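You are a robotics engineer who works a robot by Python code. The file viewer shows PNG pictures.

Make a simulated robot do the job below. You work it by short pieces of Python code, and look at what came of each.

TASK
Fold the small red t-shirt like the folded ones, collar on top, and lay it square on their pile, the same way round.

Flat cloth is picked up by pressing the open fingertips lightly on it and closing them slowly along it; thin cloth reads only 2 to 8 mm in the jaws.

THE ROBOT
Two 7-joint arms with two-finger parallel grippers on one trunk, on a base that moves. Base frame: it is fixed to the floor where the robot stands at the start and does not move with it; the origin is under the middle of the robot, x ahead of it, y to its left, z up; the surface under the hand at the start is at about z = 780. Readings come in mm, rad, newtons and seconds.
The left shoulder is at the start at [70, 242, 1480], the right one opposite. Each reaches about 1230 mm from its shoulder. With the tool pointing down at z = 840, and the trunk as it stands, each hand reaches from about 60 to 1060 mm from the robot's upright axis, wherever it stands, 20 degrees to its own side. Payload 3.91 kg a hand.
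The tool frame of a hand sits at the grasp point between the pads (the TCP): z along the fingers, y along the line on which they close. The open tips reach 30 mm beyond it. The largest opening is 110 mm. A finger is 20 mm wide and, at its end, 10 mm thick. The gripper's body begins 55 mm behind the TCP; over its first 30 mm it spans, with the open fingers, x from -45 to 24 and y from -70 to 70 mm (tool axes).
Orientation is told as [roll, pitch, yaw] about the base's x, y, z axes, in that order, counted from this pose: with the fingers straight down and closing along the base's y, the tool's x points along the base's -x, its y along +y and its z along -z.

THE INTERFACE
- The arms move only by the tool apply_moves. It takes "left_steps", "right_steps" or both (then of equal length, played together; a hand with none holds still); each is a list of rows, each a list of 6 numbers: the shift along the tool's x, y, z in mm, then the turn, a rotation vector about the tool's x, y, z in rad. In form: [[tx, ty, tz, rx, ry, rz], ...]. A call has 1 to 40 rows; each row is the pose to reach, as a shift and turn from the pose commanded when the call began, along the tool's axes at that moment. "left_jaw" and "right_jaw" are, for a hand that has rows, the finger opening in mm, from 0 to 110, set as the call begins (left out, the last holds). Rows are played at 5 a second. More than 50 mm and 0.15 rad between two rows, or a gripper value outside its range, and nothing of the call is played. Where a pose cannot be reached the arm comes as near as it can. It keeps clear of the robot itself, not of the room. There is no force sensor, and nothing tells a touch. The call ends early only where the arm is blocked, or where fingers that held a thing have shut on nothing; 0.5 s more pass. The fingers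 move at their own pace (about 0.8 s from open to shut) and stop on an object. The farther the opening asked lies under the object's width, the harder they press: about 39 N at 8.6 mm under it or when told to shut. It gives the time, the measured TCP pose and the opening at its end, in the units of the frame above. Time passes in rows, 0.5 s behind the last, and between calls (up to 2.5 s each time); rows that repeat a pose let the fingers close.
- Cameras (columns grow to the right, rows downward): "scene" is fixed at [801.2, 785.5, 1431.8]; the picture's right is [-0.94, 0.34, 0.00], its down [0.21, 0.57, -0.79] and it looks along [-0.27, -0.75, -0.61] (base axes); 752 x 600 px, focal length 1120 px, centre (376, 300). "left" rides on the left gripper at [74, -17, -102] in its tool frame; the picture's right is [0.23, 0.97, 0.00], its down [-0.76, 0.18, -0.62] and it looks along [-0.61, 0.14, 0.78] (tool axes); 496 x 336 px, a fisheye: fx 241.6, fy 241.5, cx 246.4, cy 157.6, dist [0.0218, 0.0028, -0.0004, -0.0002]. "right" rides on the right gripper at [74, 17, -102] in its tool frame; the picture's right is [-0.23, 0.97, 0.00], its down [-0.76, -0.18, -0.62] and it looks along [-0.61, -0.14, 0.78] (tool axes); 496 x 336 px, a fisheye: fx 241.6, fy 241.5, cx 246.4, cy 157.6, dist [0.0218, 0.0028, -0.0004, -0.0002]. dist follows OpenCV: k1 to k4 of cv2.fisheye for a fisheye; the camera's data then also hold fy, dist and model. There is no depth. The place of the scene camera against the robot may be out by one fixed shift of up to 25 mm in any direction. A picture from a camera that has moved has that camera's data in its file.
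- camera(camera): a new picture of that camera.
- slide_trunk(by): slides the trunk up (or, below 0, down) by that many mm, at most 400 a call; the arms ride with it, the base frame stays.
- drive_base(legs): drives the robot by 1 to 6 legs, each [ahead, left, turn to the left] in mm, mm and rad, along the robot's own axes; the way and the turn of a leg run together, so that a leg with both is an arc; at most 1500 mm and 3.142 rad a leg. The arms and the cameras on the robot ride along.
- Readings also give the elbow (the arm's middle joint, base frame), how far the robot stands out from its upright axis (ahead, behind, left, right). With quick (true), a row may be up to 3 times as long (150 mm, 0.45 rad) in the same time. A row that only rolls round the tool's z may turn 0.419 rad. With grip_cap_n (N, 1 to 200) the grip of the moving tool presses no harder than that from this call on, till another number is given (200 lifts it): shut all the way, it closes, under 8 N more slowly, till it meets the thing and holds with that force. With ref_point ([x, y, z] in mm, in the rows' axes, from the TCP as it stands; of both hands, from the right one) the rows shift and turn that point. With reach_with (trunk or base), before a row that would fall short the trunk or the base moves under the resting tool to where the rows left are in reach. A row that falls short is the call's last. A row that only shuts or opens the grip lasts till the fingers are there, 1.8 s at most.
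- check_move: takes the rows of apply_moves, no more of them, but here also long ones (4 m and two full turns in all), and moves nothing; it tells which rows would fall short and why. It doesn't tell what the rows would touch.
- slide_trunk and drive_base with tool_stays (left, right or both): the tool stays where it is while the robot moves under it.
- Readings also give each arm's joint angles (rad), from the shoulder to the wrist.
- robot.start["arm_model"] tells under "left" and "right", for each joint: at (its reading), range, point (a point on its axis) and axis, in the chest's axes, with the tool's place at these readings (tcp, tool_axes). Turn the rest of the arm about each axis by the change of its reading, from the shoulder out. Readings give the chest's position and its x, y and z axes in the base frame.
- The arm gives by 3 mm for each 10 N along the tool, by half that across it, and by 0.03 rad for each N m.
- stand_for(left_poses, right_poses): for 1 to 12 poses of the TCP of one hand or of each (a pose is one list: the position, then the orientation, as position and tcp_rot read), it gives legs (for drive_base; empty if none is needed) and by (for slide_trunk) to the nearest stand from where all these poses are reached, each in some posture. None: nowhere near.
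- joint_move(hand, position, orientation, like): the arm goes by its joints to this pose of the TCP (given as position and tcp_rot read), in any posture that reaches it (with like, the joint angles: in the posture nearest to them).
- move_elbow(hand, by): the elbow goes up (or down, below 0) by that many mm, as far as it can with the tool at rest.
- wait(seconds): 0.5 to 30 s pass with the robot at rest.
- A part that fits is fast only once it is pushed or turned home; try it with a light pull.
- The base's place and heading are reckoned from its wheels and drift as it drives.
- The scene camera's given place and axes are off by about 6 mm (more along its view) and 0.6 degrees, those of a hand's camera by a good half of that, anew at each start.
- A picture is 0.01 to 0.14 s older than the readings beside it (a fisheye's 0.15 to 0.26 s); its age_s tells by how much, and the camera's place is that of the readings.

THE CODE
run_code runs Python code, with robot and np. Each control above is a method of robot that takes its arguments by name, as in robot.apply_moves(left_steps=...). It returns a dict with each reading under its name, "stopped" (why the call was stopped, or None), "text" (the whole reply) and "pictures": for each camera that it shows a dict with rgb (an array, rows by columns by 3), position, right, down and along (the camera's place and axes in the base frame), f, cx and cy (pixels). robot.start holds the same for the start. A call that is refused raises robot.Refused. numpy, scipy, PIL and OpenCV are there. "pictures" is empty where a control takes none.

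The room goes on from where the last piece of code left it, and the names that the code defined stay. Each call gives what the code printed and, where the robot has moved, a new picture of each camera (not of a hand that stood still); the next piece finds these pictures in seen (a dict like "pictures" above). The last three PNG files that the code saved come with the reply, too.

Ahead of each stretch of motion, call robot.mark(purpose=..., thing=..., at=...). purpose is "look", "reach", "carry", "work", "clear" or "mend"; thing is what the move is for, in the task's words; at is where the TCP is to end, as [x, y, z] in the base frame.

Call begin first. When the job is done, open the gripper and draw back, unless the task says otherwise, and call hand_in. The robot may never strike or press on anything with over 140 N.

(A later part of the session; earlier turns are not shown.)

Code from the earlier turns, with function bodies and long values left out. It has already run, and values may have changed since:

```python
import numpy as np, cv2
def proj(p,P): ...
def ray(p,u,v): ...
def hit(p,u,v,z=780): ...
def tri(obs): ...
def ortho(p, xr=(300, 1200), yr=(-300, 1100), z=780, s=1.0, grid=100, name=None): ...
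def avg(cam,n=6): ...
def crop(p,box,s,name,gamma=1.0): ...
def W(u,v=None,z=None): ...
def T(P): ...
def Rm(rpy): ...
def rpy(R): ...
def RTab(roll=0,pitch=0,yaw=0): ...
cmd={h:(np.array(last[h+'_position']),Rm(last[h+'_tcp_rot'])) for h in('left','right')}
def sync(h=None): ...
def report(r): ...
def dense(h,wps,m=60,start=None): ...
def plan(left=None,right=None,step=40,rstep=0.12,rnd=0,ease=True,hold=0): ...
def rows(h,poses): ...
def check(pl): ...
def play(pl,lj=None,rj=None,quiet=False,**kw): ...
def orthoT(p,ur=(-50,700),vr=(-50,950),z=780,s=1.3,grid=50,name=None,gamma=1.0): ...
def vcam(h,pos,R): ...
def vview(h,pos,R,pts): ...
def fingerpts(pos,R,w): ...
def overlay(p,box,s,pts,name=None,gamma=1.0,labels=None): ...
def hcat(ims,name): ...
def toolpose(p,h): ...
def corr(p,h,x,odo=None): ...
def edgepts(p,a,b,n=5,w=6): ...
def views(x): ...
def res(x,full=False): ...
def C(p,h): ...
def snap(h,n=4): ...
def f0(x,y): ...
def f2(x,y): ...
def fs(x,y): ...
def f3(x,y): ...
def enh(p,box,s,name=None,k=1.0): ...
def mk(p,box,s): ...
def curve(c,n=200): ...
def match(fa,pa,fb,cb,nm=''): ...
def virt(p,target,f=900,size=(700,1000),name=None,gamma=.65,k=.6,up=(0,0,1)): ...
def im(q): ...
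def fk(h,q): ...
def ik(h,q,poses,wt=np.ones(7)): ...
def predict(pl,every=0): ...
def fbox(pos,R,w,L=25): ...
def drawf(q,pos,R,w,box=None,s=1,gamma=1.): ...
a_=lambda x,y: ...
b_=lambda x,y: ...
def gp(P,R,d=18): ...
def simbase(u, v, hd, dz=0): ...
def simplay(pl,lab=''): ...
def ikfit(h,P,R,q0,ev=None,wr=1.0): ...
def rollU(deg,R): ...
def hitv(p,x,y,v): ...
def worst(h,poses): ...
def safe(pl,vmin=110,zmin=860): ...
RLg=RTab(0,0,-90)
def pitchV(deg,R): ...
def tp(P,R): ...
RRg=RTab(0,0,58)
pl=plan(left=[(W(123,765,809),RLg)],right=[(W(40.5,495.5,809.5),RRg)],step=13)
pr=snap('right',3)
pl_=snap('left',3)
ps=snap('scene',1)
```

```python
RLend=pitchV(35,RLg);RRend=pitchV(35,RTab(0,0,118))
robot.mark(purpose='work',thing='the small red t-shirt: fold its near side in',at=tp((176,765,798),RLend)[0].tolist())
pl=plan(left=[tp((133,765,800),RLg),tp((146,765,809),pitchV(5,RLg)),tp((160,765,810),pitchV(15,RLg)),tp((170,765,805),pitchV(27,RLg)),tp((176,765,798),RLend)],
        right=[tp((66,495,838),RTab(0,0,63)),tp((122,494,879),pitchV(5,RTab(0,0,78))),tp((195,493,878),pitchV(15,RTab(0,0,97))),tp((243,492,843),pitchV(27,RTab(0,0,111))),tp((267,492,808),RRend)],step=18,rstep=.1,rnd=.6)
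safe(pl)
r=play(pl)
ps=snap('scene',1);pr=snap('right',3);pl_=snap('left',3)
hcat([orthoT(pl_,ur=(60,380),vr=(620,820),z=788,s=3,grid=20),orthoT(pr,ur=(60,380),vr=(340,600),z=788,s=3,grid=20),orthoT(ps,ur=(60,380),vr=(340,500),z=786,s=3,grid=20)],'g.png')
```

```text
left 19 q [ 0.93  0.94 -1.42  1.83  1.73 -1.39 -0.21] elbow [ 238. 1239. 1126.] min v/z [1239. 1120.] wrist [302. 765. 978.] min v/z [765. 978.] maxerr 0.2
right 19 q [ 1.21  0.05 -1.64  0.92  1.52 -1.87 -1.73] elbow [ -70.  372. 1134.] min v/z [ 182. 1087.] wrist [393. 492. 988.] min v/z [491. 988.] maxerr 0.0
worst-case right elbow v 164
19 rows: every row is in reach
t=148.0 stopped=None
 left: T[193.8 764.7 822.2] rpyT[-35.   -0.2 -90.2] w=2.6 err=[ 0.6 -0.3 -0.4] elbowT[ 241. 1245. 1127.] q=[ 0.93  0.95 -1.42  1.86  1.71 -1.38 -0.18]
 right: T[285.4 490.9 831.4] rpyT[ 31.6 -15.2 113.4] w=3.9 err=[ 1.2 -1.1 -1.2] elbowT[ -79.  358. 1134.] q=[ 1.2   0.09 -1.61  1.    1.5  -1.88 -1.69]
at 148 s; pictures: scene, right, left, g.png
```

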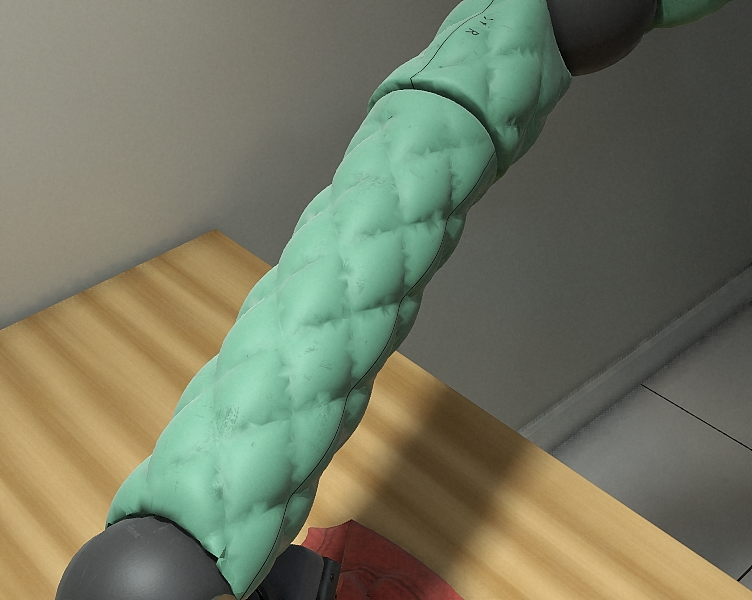

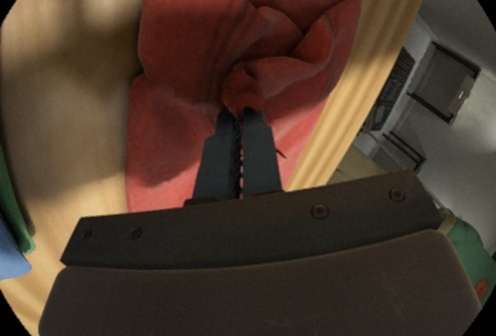

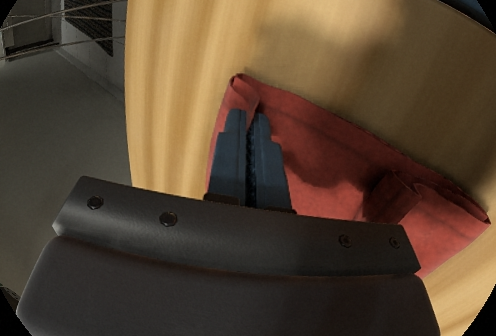

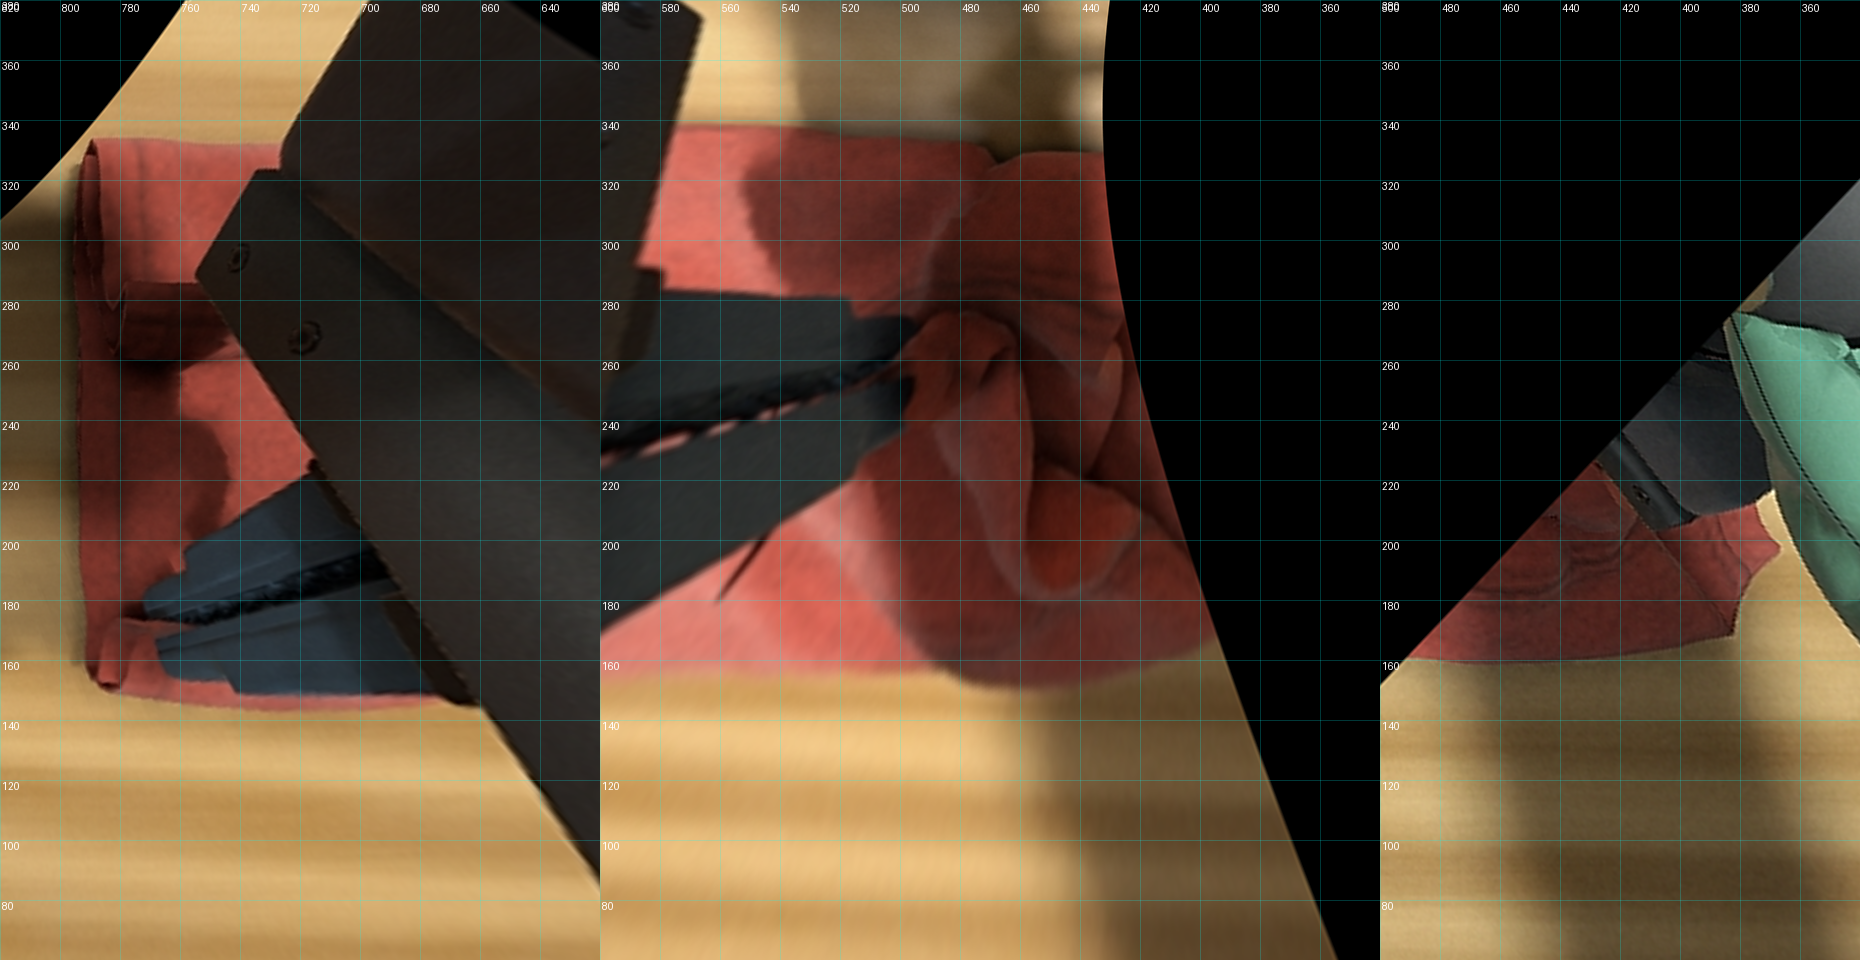

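```python
robot.mark(purpose='work',thing='the small red t-shirt: fold its near side in',at=tp((187,765,798),RLend)[0].tolist())
p1=plan(left=[tp((187,765,797),RLend)],right=[tp((270,492,807),RRend)],step=8)
s2=dict(cmd)
for h in p1: cmd[h]=p1[h][-1]
RLv=RTab(0,0,-90);RRv=RTab(0,0,90)
p2=plan(left=[tp((218,765,797),pitchV(15,RLg)),tp((240,765,806),pitchV(8,RLg)),tp((255,755,880),RLg),(W(270,730,1010),RLv)],
        right=[tp((295,492,814),pitchV(28,RTab(0,0,116))),tp((312,490,835),pitchV(22,RTab(0,0,112))),tp((300,470,900),pitchV(10,RTab(0,0,102))),(W(225,425,1000),RRv)],step=26,rstep=.12,rnd=.5)
for h in p2: p2[h]=[cmd[h]]*2+p2[h]
cmd.update(s2)
safe({h:p1[h]+p2[h] for h in p1})
play(p1,quiet=True)
robot.mark(purpose='clear',thing='the small red t-shirt',at=W(225,425,1000).tolist())
r=play(p2,lj=22,rj=22)
ps=snap('scene',1);pr=snap('right',5);pl_=snap('left',5)
hcat([orthoT(pl_,ur=(100,420),vr=(500,830),z=788,s=2.8,grid=20),orthoT(pr,ur=(100,420),vr=(330,660),z=788,s=2.8,grid=20)],'g.png')
```

```text
left 17 q [ 1.21  0.97 -1.39  2.06  1.33 -1.56  0.09] elbow [ 277. 1230. 1216.] min v/z [1230. 1125.] wrist [ 270.  730. 1200.] min v/z [730. 977.] maxerr 0.2
right 17 q [ 1.3   0.5  -1.45  1.65  1.33 -1.57 -1.02] elbow [-220.  195. 1198.] min v/z [ 195. 1130.] wrist [ 225.  425. 1190.] min v/z [425. 987.] maxerr 0.2
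worst-case right elbow v 187
17 rows: every row is in reach
t=153.4 stopped=None
 left: T[ 269.9  728.7 1008.8] rpyT[ -0.2   0.1 -90.1] w=21.6 err=[-0.1 -1.3 -1.2] elbowT[ 275. 1234. 1216.] q=[ 1.2   0.98 -1.38  2.08  1.33 -1.57  0.1 ]
 right: T[225.3 424.  999.4] rpyT[-0.2  0.3 89.9] w=21.8 err=[ 0.3 -1.  -0.6] elbowT[-227.  193. 1207.] q=[ 1.31  0.51 -1.47  1.68  1.33 -1.56 -1.  ]
at 153 s; pictures: scene, right, left, g.png
```

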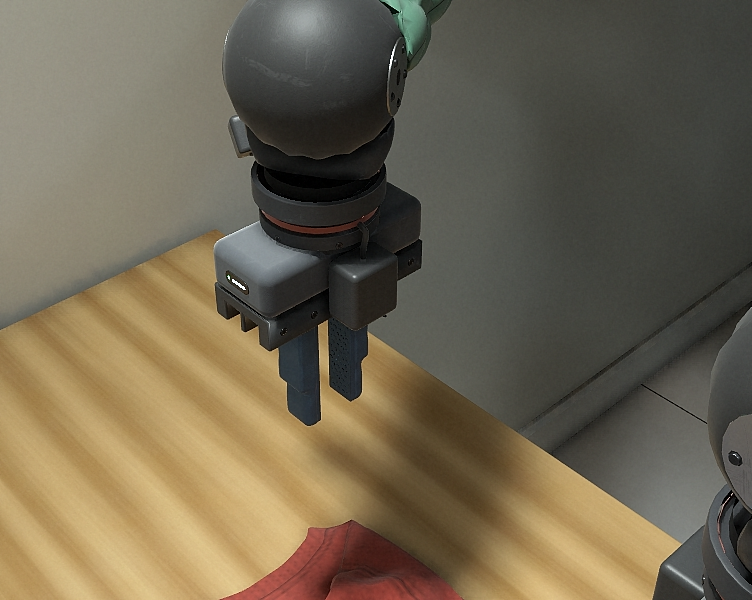

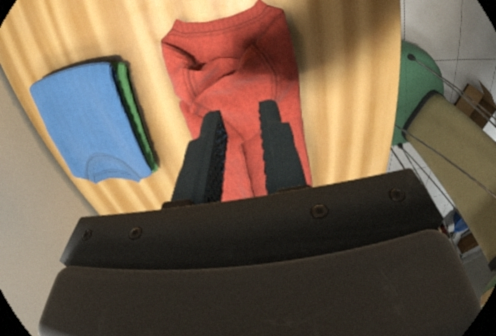

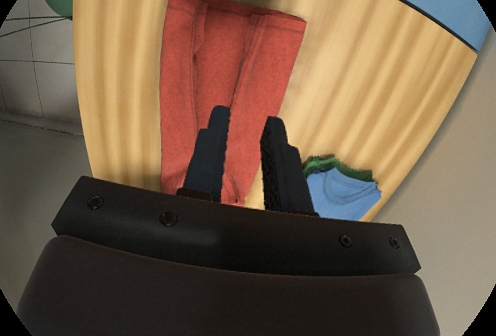

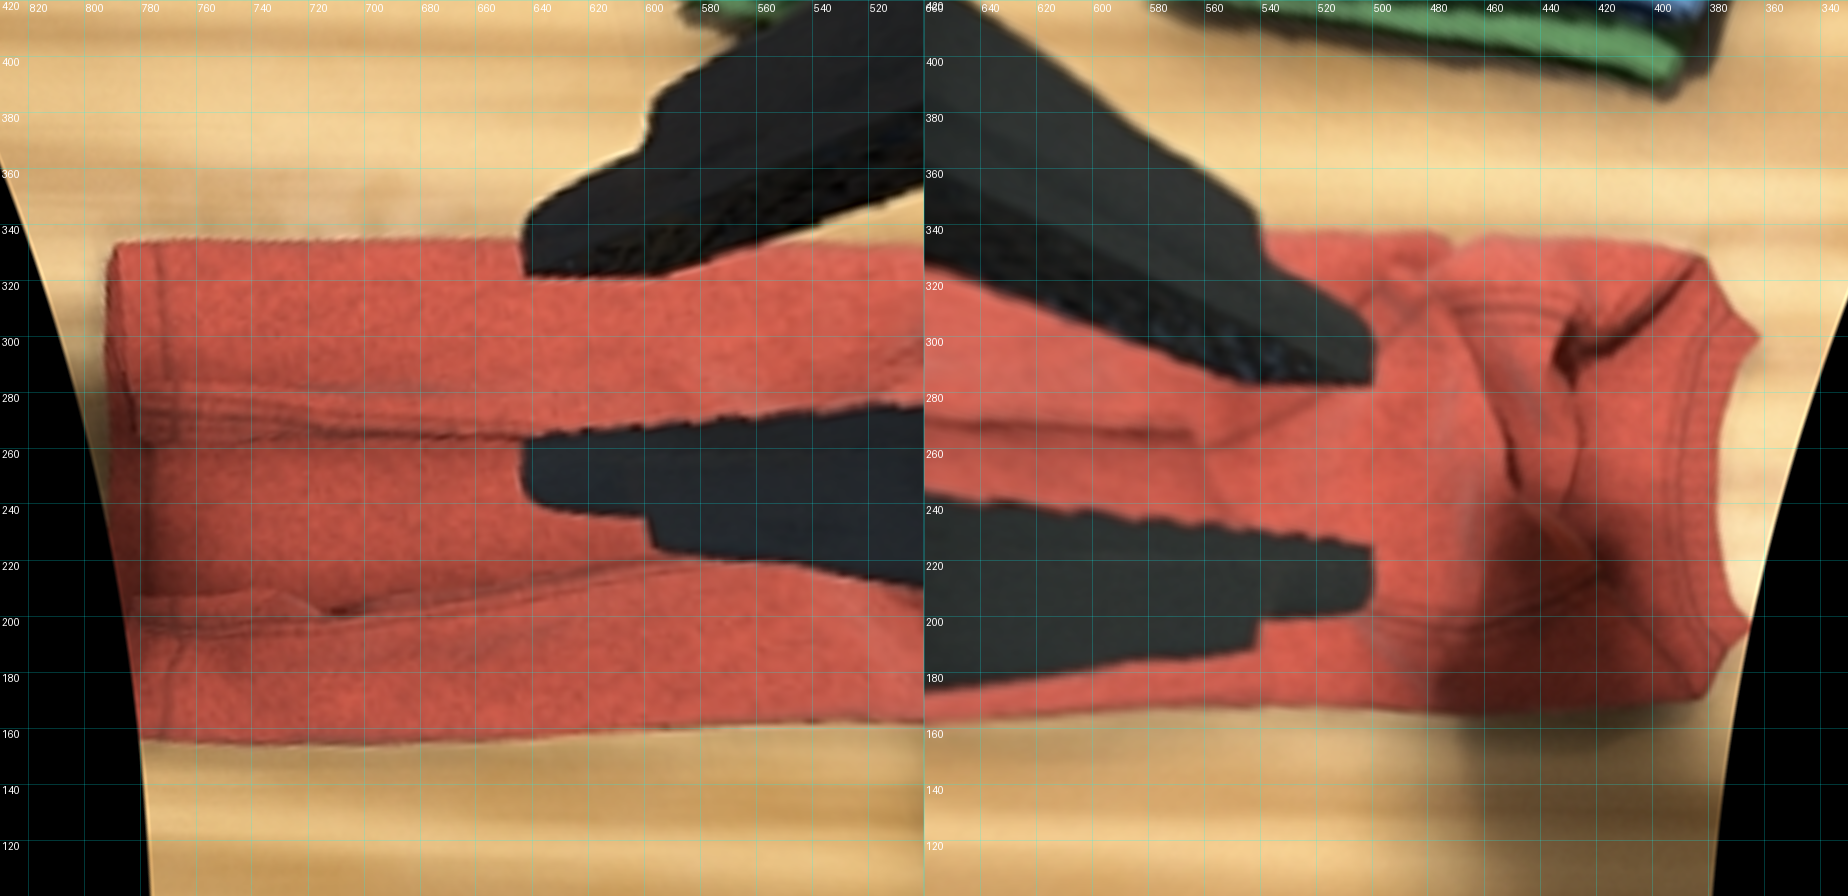

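```python
stripL,stripR=pl_,pr
RL0=RTab(0,9,0);RR0=RTab(0,-9,0)
RLp=rollU(-8,RL0);RRp=rollU(-8,RR0)
robot.mark(purpose='reach',thing='hem corners of the small red t-shirt',at=tp((318,781,825),RLp)[0].tolist())
pl=plan(left=[tp((325,775,900),rollU(-5,RTab(0,7,-25))),tp((318,781,825),RLp)],right=[tp((165,690,915),RTab(0,-7,25)),tp((173,781,825),RRp)],step=36,rstep=.12,rnd=.6)
def gaps(pl):
    def pts(h,P,R):
        s=-17 if h=='left' else 17
        L=[(x,y,z) for x in(-45,-10,24) for y in(-70,-35,0,35,70) for z in(-55,-85,-110)]+[(74+a,s+b,-102+c) for a in(-18,18) for b in(-18,18) for c in(-18,18)]+[(50*np.cos(a),50*np.sin(a),z) for a in np.arange(0,6.28,.5) for z in(-140,-190,-220)]
        return P+np.array(L)@R.T
    from scipy.spatial.distance import cdist
    return [int(cdist(pts('left',*a),pts('right',*b)).min()) for a,b in zip(pl['left'],pl['right'])]
print(gaps(pl));safe(pl);assert min(gaps(pl))>25
r=play(pl,lj=38,rj=38)
pr=snap('right',5);pl_=snap('left',5)
hcat([orthoT(pl_,ur=(230,370),vr=(720,840),z=785,s=5,grid=10),orthoT(pr,ur=(120,260),vr=(720,840),z=785,s=5,grid=10)],'g.png')
```

```text
[197, 168, 142, 121, 105, 96, 94, 87, 82, 77, 68, 54, 45, 45, 45]
left 15 q [ 0.93  1.04 -1.32  1.85  1.37 -1.26  1.33] elbow [ 234. 1283. 1157.] min v/z [1232. 1157.] wrist [ 352.  811. 1040.] min v/z [ 732. 1040.] maxerr 0.2
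right 15 q [ 0.96  0.09 -1.55  1.78  0.76 -1.7   1.04] elbow [-128.  388. 1019.] min v/z [ 196. 1019.] wrist [ 139.  811. 1040.] min v/z [ 437. 1040.] maxerr 0.1
worst-case right elbow v 188
15 rows: every row is in reach
t=156.8 stopped=None
 left: T[321.9 784.3 853.3] rpyT[-8.3  9.  -1.2] w=37.6 err=[-0.8 -0.9 -1. ] elbowT[ 233. 1288. 1157.] q=[ 0.93  1.04 -1.32  1.88  1.36 -1.26  1.36]
 right: T[169.7 783.8 852.9] rpyT[-8.3 -9.1  1. ] w=38.0 err=[ 1.3 -1.3 -1.4] elbowT[-134.  387. 1018.] q=[ 0.96  0.1  -1.55  1.81  0.74 -1.71  1.04]
at 157 s; pictures: scene, right, left, g.png
```

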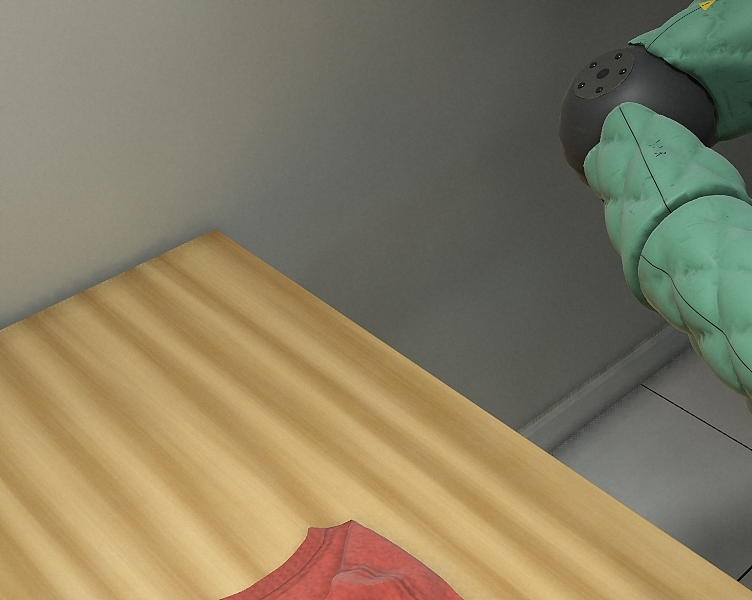

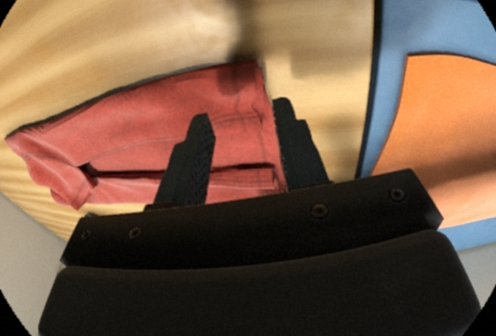

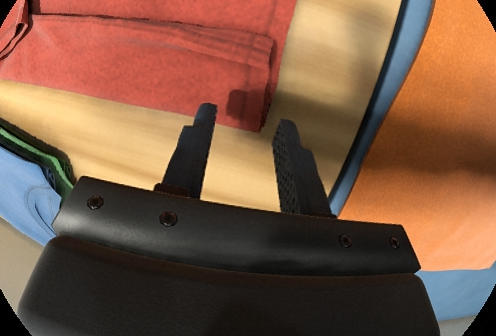

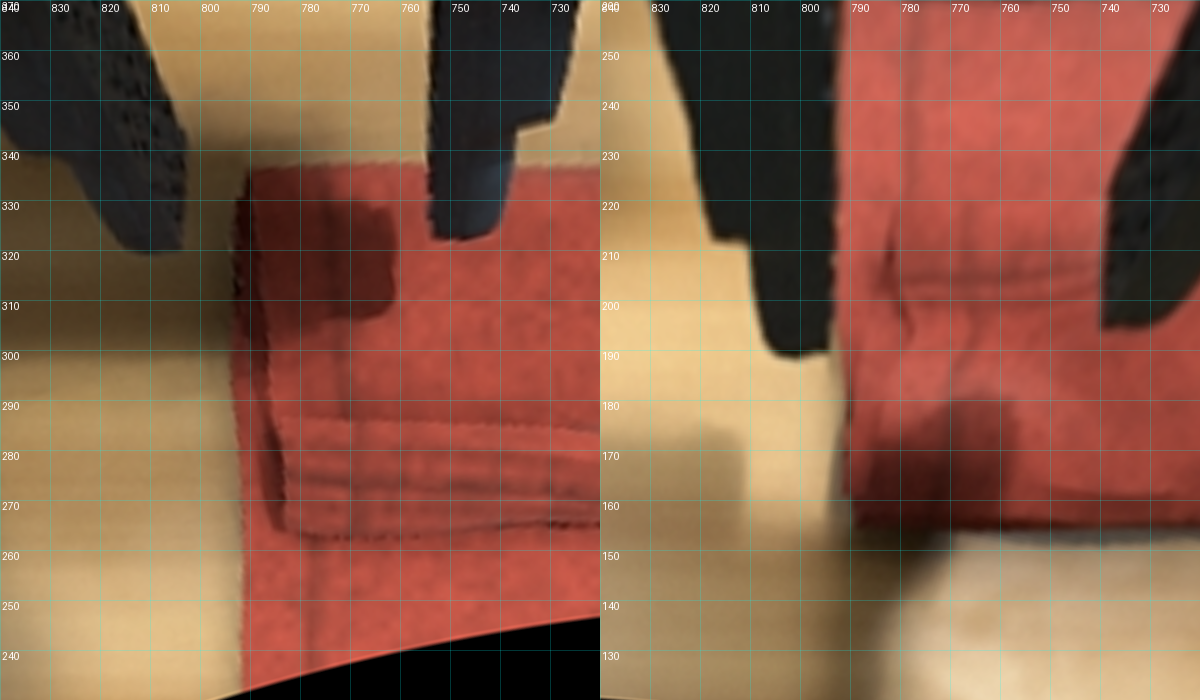

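```python
robot.mark(purpose='reach',thing='hem corners of the small red t-shirt',at=tp((319,781,782),RLp)[0].tolist())
pl=plan(left=[tp((319.5,781,782.3),RLp)],right=[tp((171,781,782.5),RRp)],step=12)
safe(pl);play(pl)
r=play(plan(left=[tp((319.5,781,781),RLp)],right=[tp((171,781,781),RRp)],ease=False,hold=4),lj=0,rj=0)
pr=snap('right',3);pl_=snap('left',3)
hcat([crop(pl_,(150,10,350,190),4,None,.7),crop(pr,(150,10,350,190),4,None,.7)],'g2.png')
```

```text
left 5 q [ 0.9   1.01 -1.34  1.8   1.34 -1.21  1.32] elbow [ 232. 1276. 1138.] min v/z [1276. 1138.] wrist [354. 811. 998.] min v/z [811. 998.] maxerr 0.2
right 5 q [ 0.92  0.1  -1.58  1.74  0.72 -1.64  1.02] elbow [-141.  395. 1003.] min v/z [ 391. 1003.] wrist [137. 811. 998.] min v/z [811. 998.] maxerr 0.1
worst-case right elbow v 368
5 rows: every row is in reach
t=158.2 stopped=None
 left: T[323.5 784.4 814.9] rpyT[-7.8  8.9 -1.3] w=37.7 err=[-0.7 -0.8  3.3] elbowT[ 231. 1279. 1140.] q=[ 0.9   1.02 -1.33  1.82  1.33 -1.23  1.34]
 right: T[167.7 784.3 814.6] rpyT[-8.  -9.3  1.1] w=37.4 err=[ 1.4 -0.8  2.8] elbowT[-144.  391. 1005.] q=[ 0.93  0.11 -1.58  1.76  0.71 -1.65  1.03]
t=159.8 stopped=None
 left: T[324.5 783.2 813.3] rpyT[-8.   8.7 -1.3] w=4.7 err=[ 0.3 -2.   3. ] elbowT[ 231. 1279. 1139.] q=[ 0.89  1.02 -1.33  1.82  1.32 -1.22  1.34]
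 right: T[168.3 784.  812.9] rpyT[-8.2 -8.9  1. ] w=3.6 err=[ 2.  -1.2  2.6] elbowT[-143.  393. 1004.] q=[ 0.93  0.1  -1.58  1.76  0.71 -1.66  1.03]
at 160 s; pictures: scene, right, left, g2.png
```

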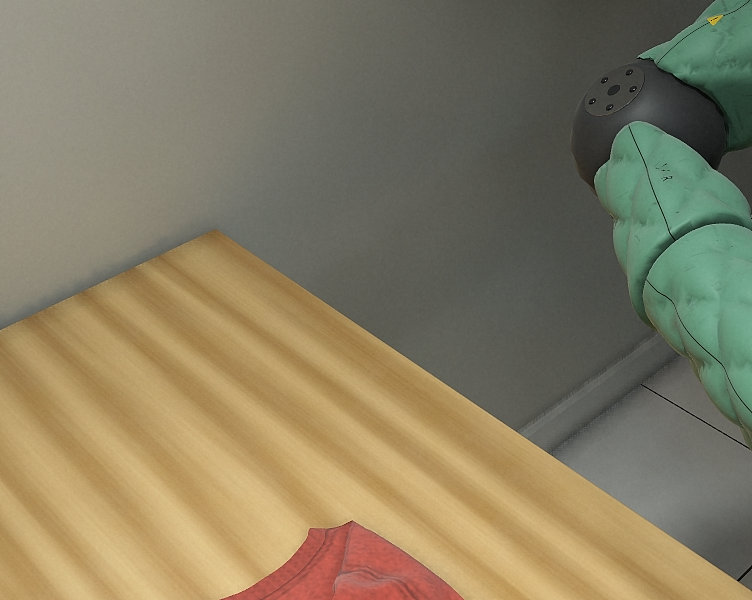

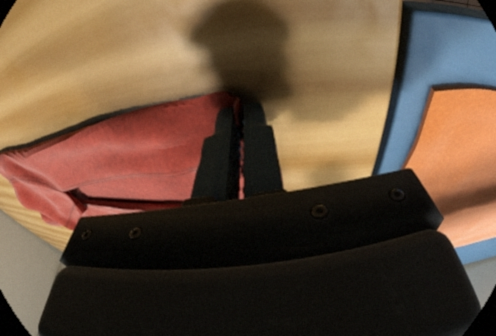

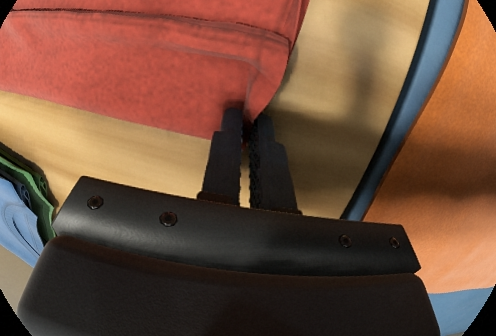

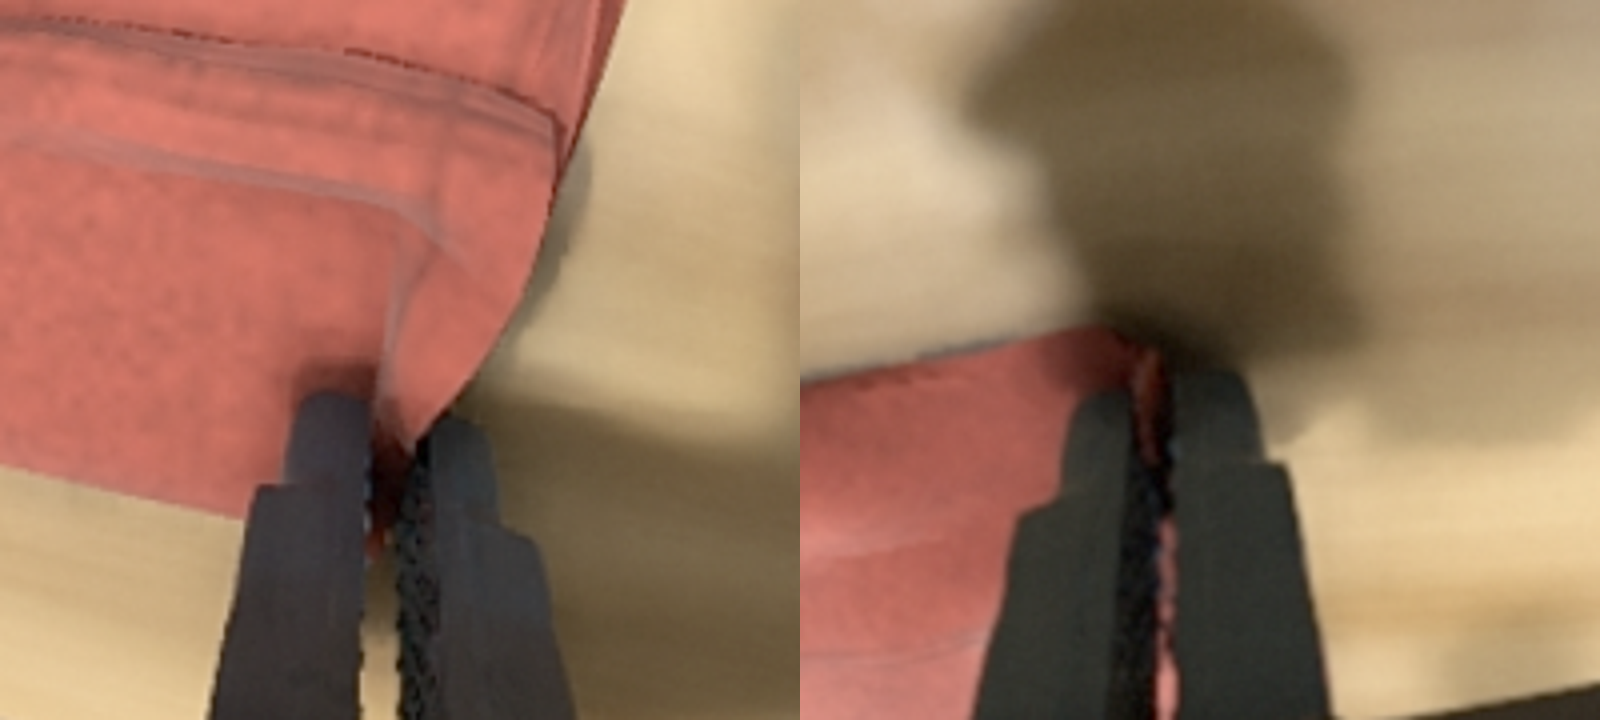

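```python
robot.mark(purpose='work',thing='the small red t-shirt: fold the hem up to the shoulders',at=tp((320,406,803),rollU(22,RL0))[0].tolist())
pl=plan(left=[tp((320,765,828),rollU(-8,RL0)),tp((320,715,882),rollU(-3,RL0))],right=[tp((172,765,828),rollU(-8,RR0)),tp((172,715,882),rollU(-3,RR0))],step=20,rnd=.6)
safe(pl);r=play(pl)
```

```text
left 8 q [ 1.04  0.91 -1.31  1.81  1.39 -1.45  1.43] elbow [ 262. 1215. 1156.] min v/z [1215. 1139.] wrist [ 354.  726. 1099.] min v/z [ 726. 1005.] maxerr 0.1
right 8 q [ 1.    0.22 -1.44  1.87  0.87 -1.68  0.96] elbow [-163.  330. 1042.] min v/z [ 330. 1006.] wrist [ 138.  726. 1099.] min v/z [ 726. 1005.] maxerr 0.1
worst-case right elbow v 298
8 rows: every row is in reach
t=161.9 stopped=None
 left: T[324.8 715.3 910.4] rpyT[-2.9  9.  -0.5] w=3.9 err=[ 0.1 -1.3 -1.2] elbowT[ 265. 1218. 1162.] q=[ 1.06  0.92 -1.33  1.84  1.38 -1.45  1.46]
 right: T[168.9 715.7 909.6] rpyT[-3.1 -9.2  0.4] w=3.8 err=[ 1.6 -0.8 -2. ] elbowT[-164.  327. 1042.] q=[ 1.    0.23 -1.44  1.9   0.86 -1.68  0.98]
at 162 s; pictures: scene, right, left
```

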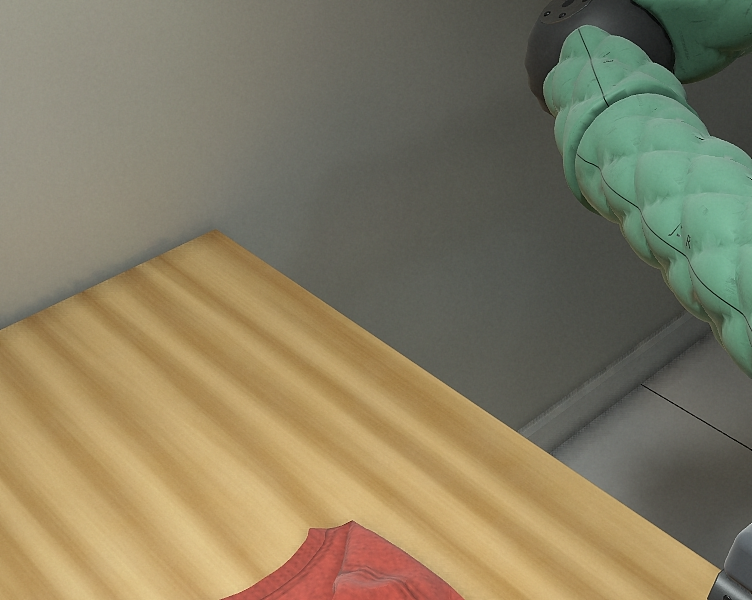

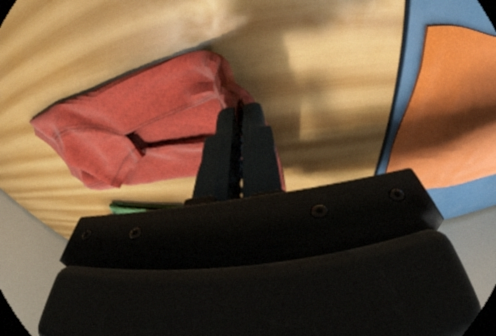

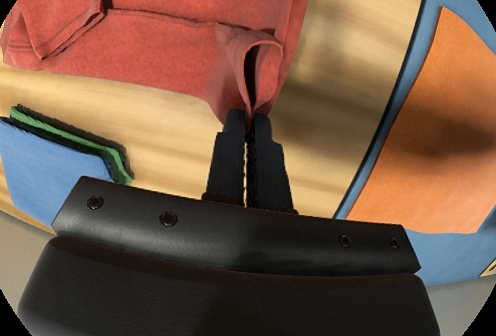

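```python
pr=snap('right',6);pl_=snap('left',6)
hcat([enh(pl_,(160,0,340,180),5,None,.7),enh(pr,(150,20,330,200),5,None,.7)],'g2.png')
```

```text
at 162 s; pictures: g2.png
```

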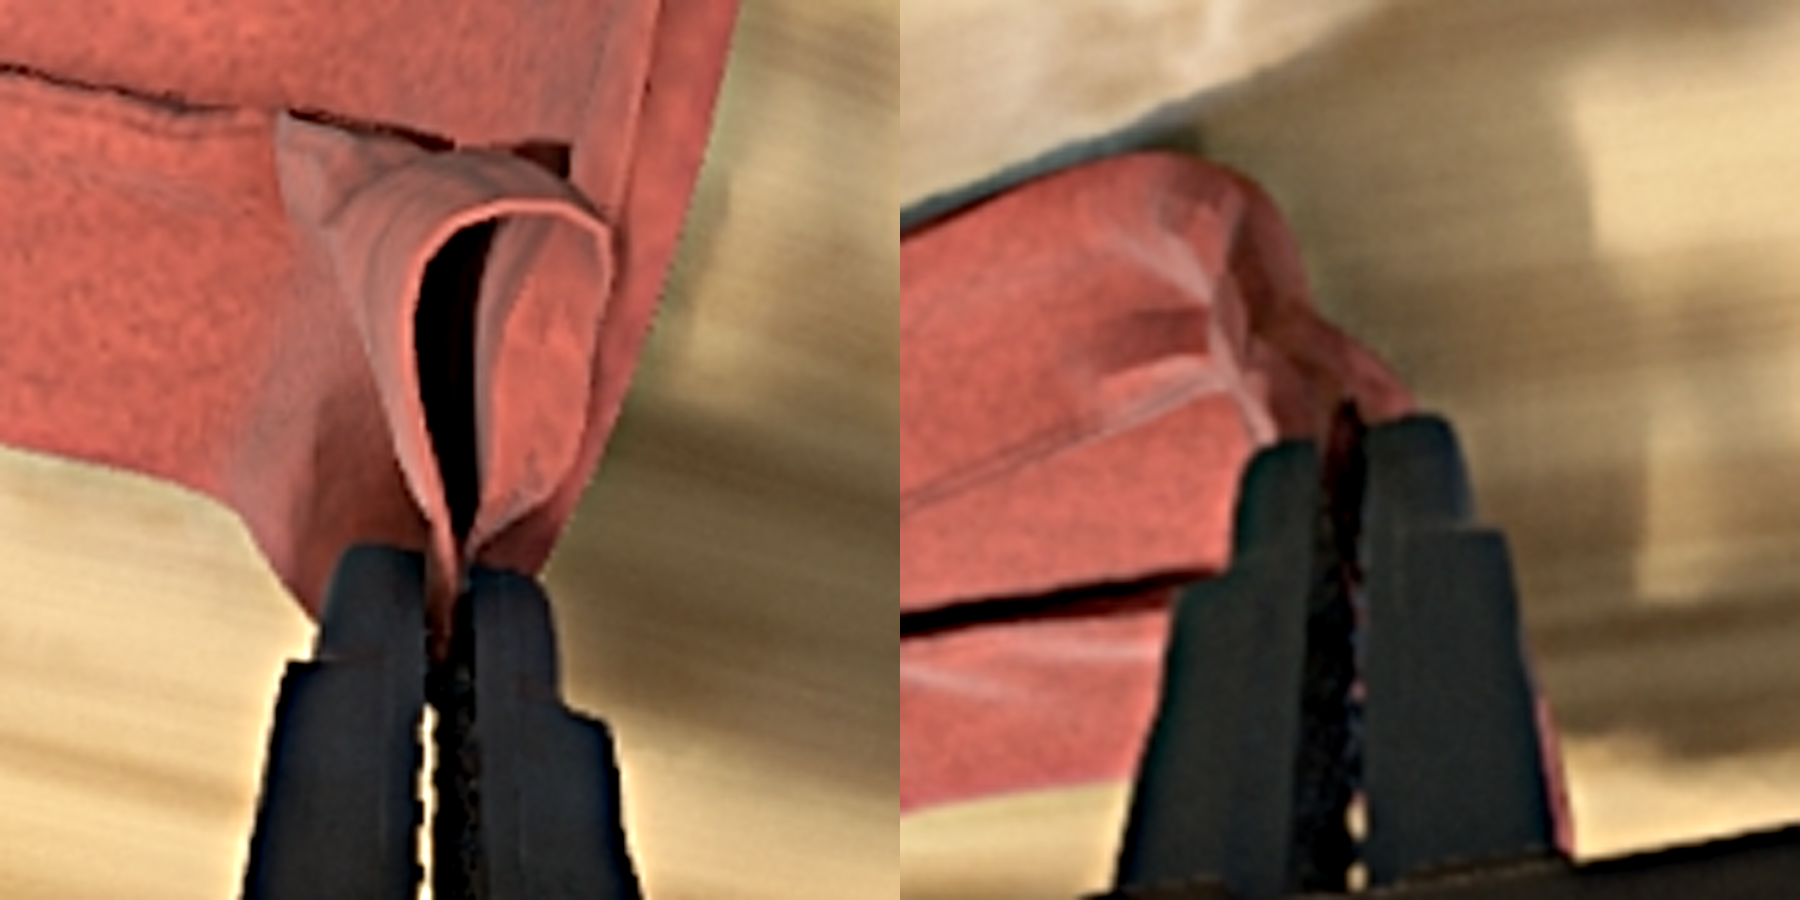

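```python
wp=[(610,903,4),(500,872,13),(432,828,20),(406,802,24)]
pl=plan(left=[tp((322,v,z),rollU(a,RL0)) for v,z,a in wp],right=[tp((173+(610-v)*.02,v,z),rollU(a,RR0)) for v,z,a in wp],step=24,rnd=.6)
print(gaps(pl));safe(pl);r=play(pl)
ps=snap('scene',1);pr=snap('right',4);pl_=snap('left',4)
hcat([orthoT(pl_,ur=(130,380),vr=(340,620),z=795,s=3,grid=20),orthoT(pr,ur=(130,380),vr=(340,620),z=795,s=3,grid=20)],'g.png')
hcat([enh(pl_,(140,0,400,190),3.5,None,.5),enh(pr,(140,0,400,190),3.5,None,.5)],'g2.png')
```

```text
[49, 49, 49, 49, 49, 49, 49, 48, 48, 47, 47, 47, 46, 46, 46, 45]
left 16 q [ 1.2   0.08 -1.52  0.79  1.34 -1.77  1.35] elbow [ 202.  775. 1133.] min v/z [ 775. 1133.] wrist [ 356.  318. 1001.] min v/z [ 318. 1001.] maxerr 0.1
right 16 q [ 0.87  0.61 -1.16  1.58  1.37 -1.28  0.25] elbow [-345.  213. 1038.] min v/z [ 210. 1038.] wrist [ 143.  318. 1000.] min v/z [ 318. 1000.] maxerr 0.0
worst-case right elbow v 159
16 rows: every row is in reach
t=165.9 stopped=None
 left: T[325.3 392.  827.6] rpyT[24.3  8.1  3.8] w=3.8 err=[-1.3 -1.9 -1.5] elbowT[ 207.  789. 1133.] q=[ 1.19  0.1  -1.5   0.85  1.32 -1.78  1.39]
 right: T[172.1 391.6 827.9] rpyT[24.2 -8.6 -3.7] w=3.8 err=[-0.3 -2.4 -1.2] elbowT[-353.  211. 1044.] q=[ 0.87  0.62 -1.17  1.61  1.36 -1.26  0.26]
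at 166 s; pictures: scene, right, left, g.png, g2.png
```

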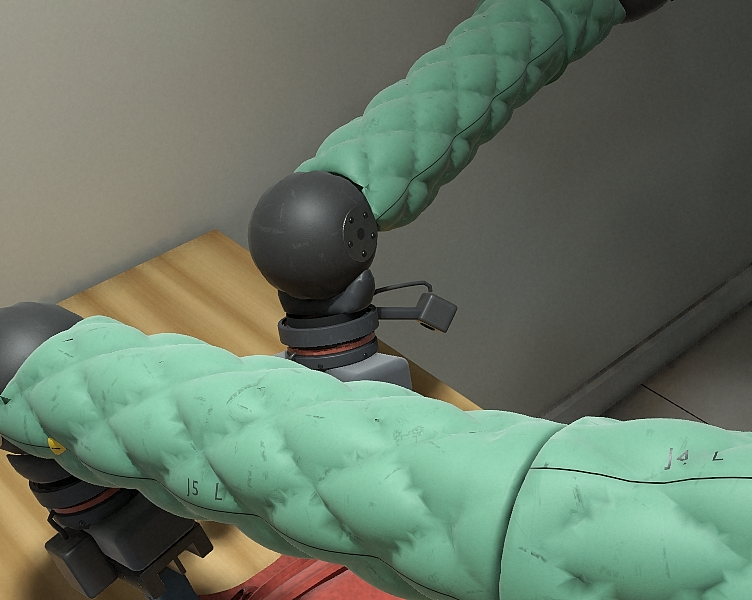

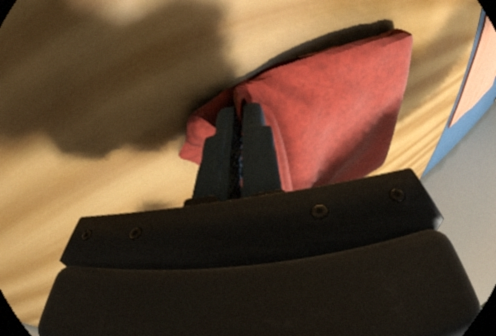

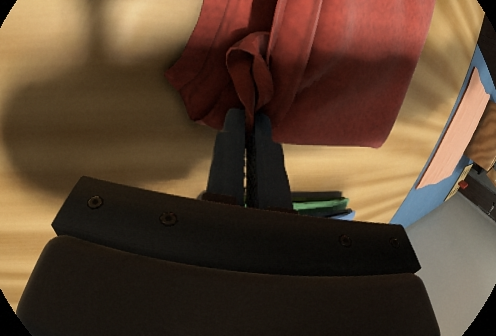

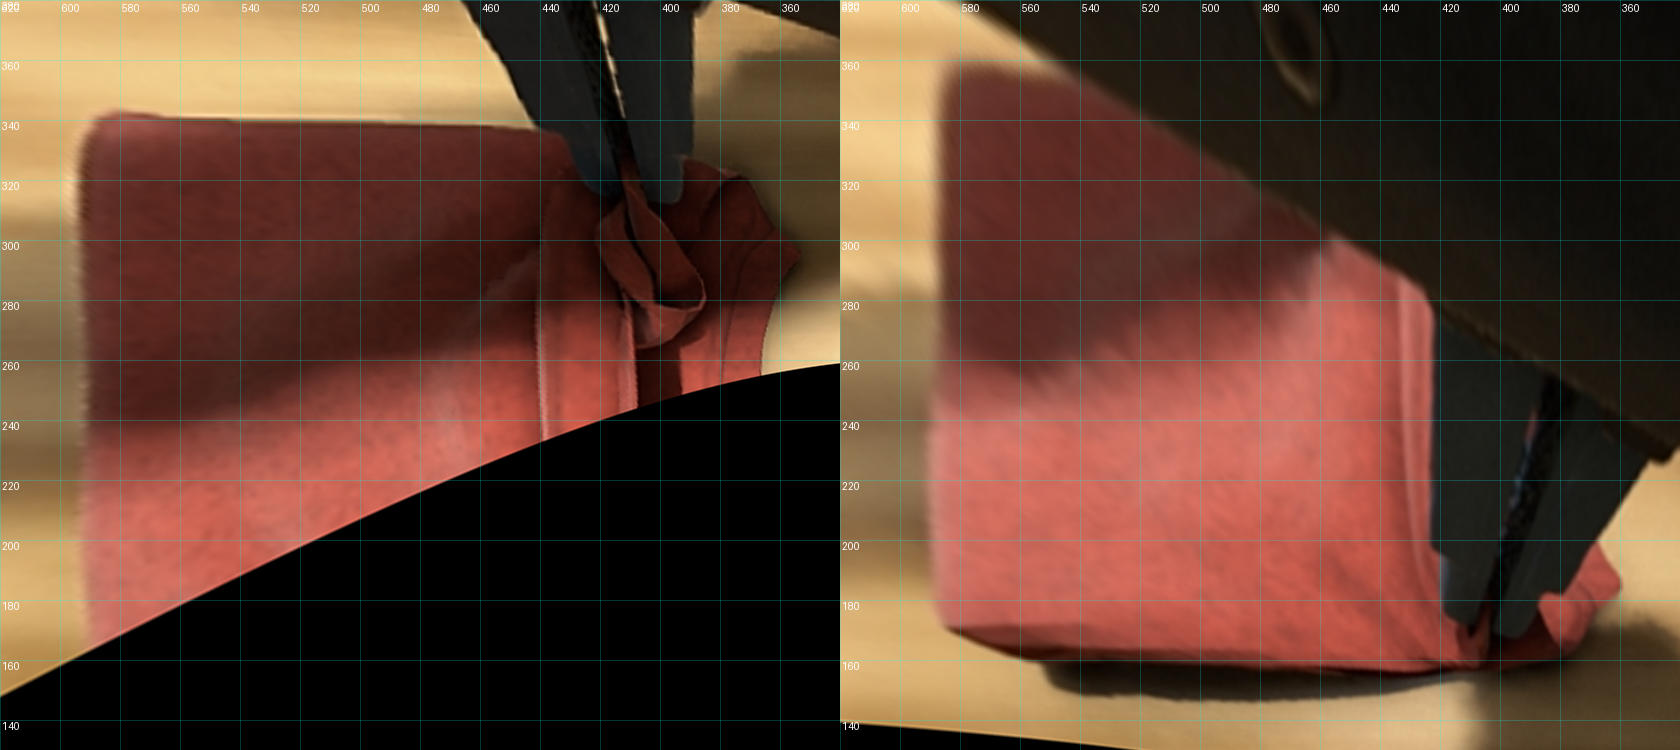

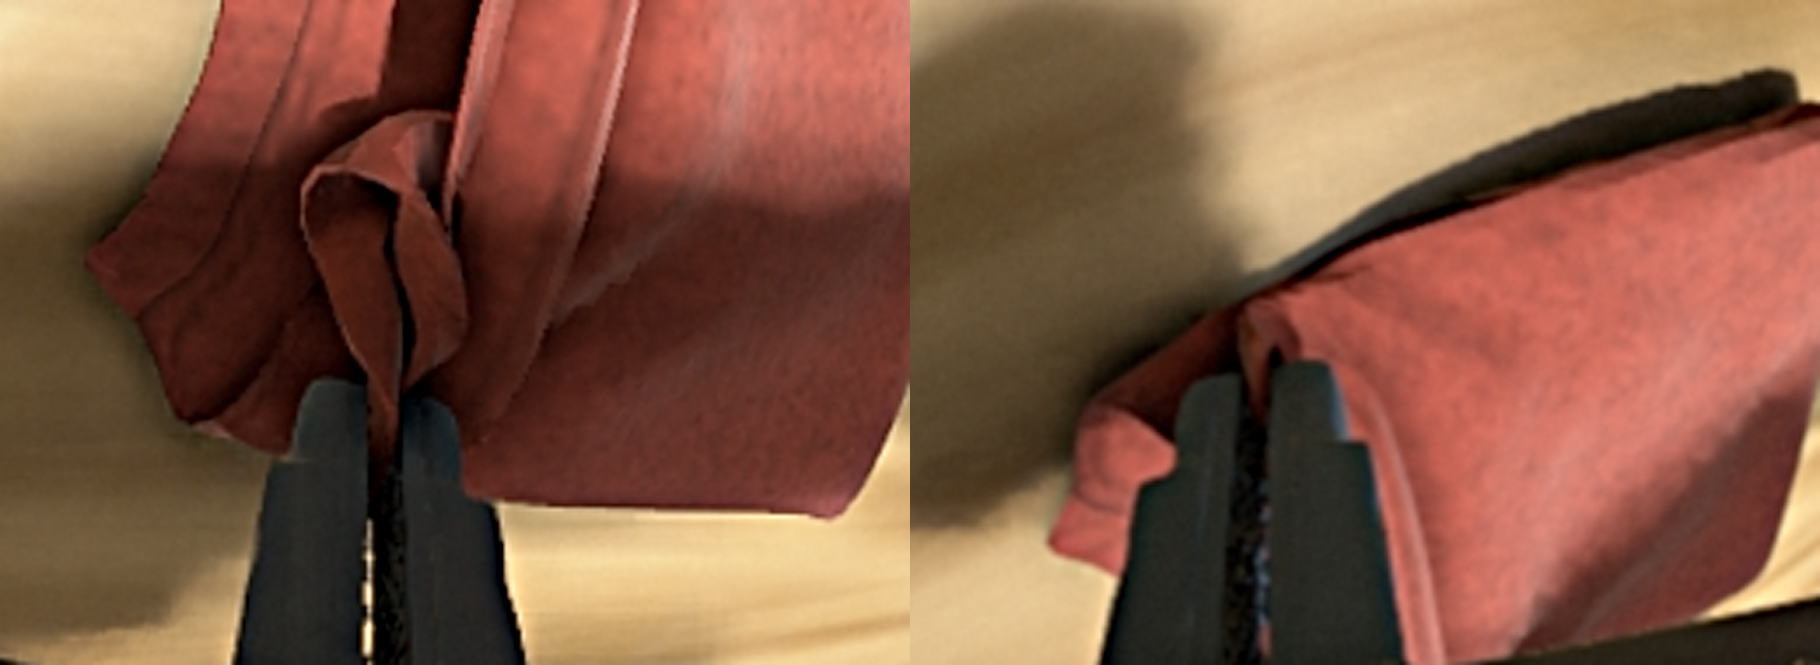

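```python
robot.mark(purpose='clear',thing='hem of the small red t-shirt',at=tp((316,385,860),rollU(12,RL0))[0].tolist())
pl=plan(left=[tp((322,384,812),rollU(24,RL0)),tp((319,375,838),rollU(18,RL0)),tp((316,388,862),rollU(12,RL0))],
        right=[tp((177,384,812),rollU(24,RR0)),tp((179,375,838),rollU(18,RR0)),tp((180,388,862),rollU(12,RR0))],step=16,rnd=.5)
for h in pl: pl[h]=[cmd[h]]*2+pl[h]
print(gaps(pl));safe(pl);r=play(pl,lj=24,rj=24)
ps=snap('scene',2);pr=snap('right',6);pl_=snap('left',6)
hcat([orthoT(pl_,ur=(130,380),vr=(340,620),z=795,s=3,grid=20,gamma=.8),orthoT(pr,ur=(130,380),vr=(340,620),z=795,s=3,grid=20,gamma=.8)],'g.png')
hcat([enh(pl_,(140,0,400,190),3.5,None,.5),enh(pr,(140,0,400,190),3.5,None,.5)],'g2.png')
```

```text
[45, 45, 45, 45, 44, 41, 39, 37, 37]
left 9 q [ 1.21  0.2  -1.42  1.03  1.35 -1.68  1.42] elbow [ 236.  825. 1147.] min v/z [ 754. 1131.] wrist [ 350.  343. 1075.] min v/z [ 299. 1001.] maxerr 0.1
right 9 q [ 0.97  0.62 -1.22  1.68  1.22 -1.38  0.39] elbow [-330.  187. 1077.] min v/z [ 187. 1037.] wrist [ 146.  343. 1074.] min v/z [ 300. 1001.] maxerr 0.1
worst-case right elbow v 146
9 rows: every row is in reach
t=169.4 stopped=None
 left: T[319.2 379.6 889.5] rpyT[12.2  8.7  1.6] w=23.8 err=[-1.5 -2.3 -1.5] elbowT[ 240.  835. 1150.] q=[ 1.22  0.21 -1.43  1.07  1.36 -1.68  1.45]
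 right: T[176.2 381.7 889.4] rpyT[12.3 -9.  -1.8] w=23.8 err=[ 0.9 -0.2 -1.6] elbowT[-339.  193. 1080.] q=[ 0.96  0.64 -1.21  1.71  1.22 -1.38  0.39]
at 169 s; pictures: scene, right, left, g.png, g2.png
```

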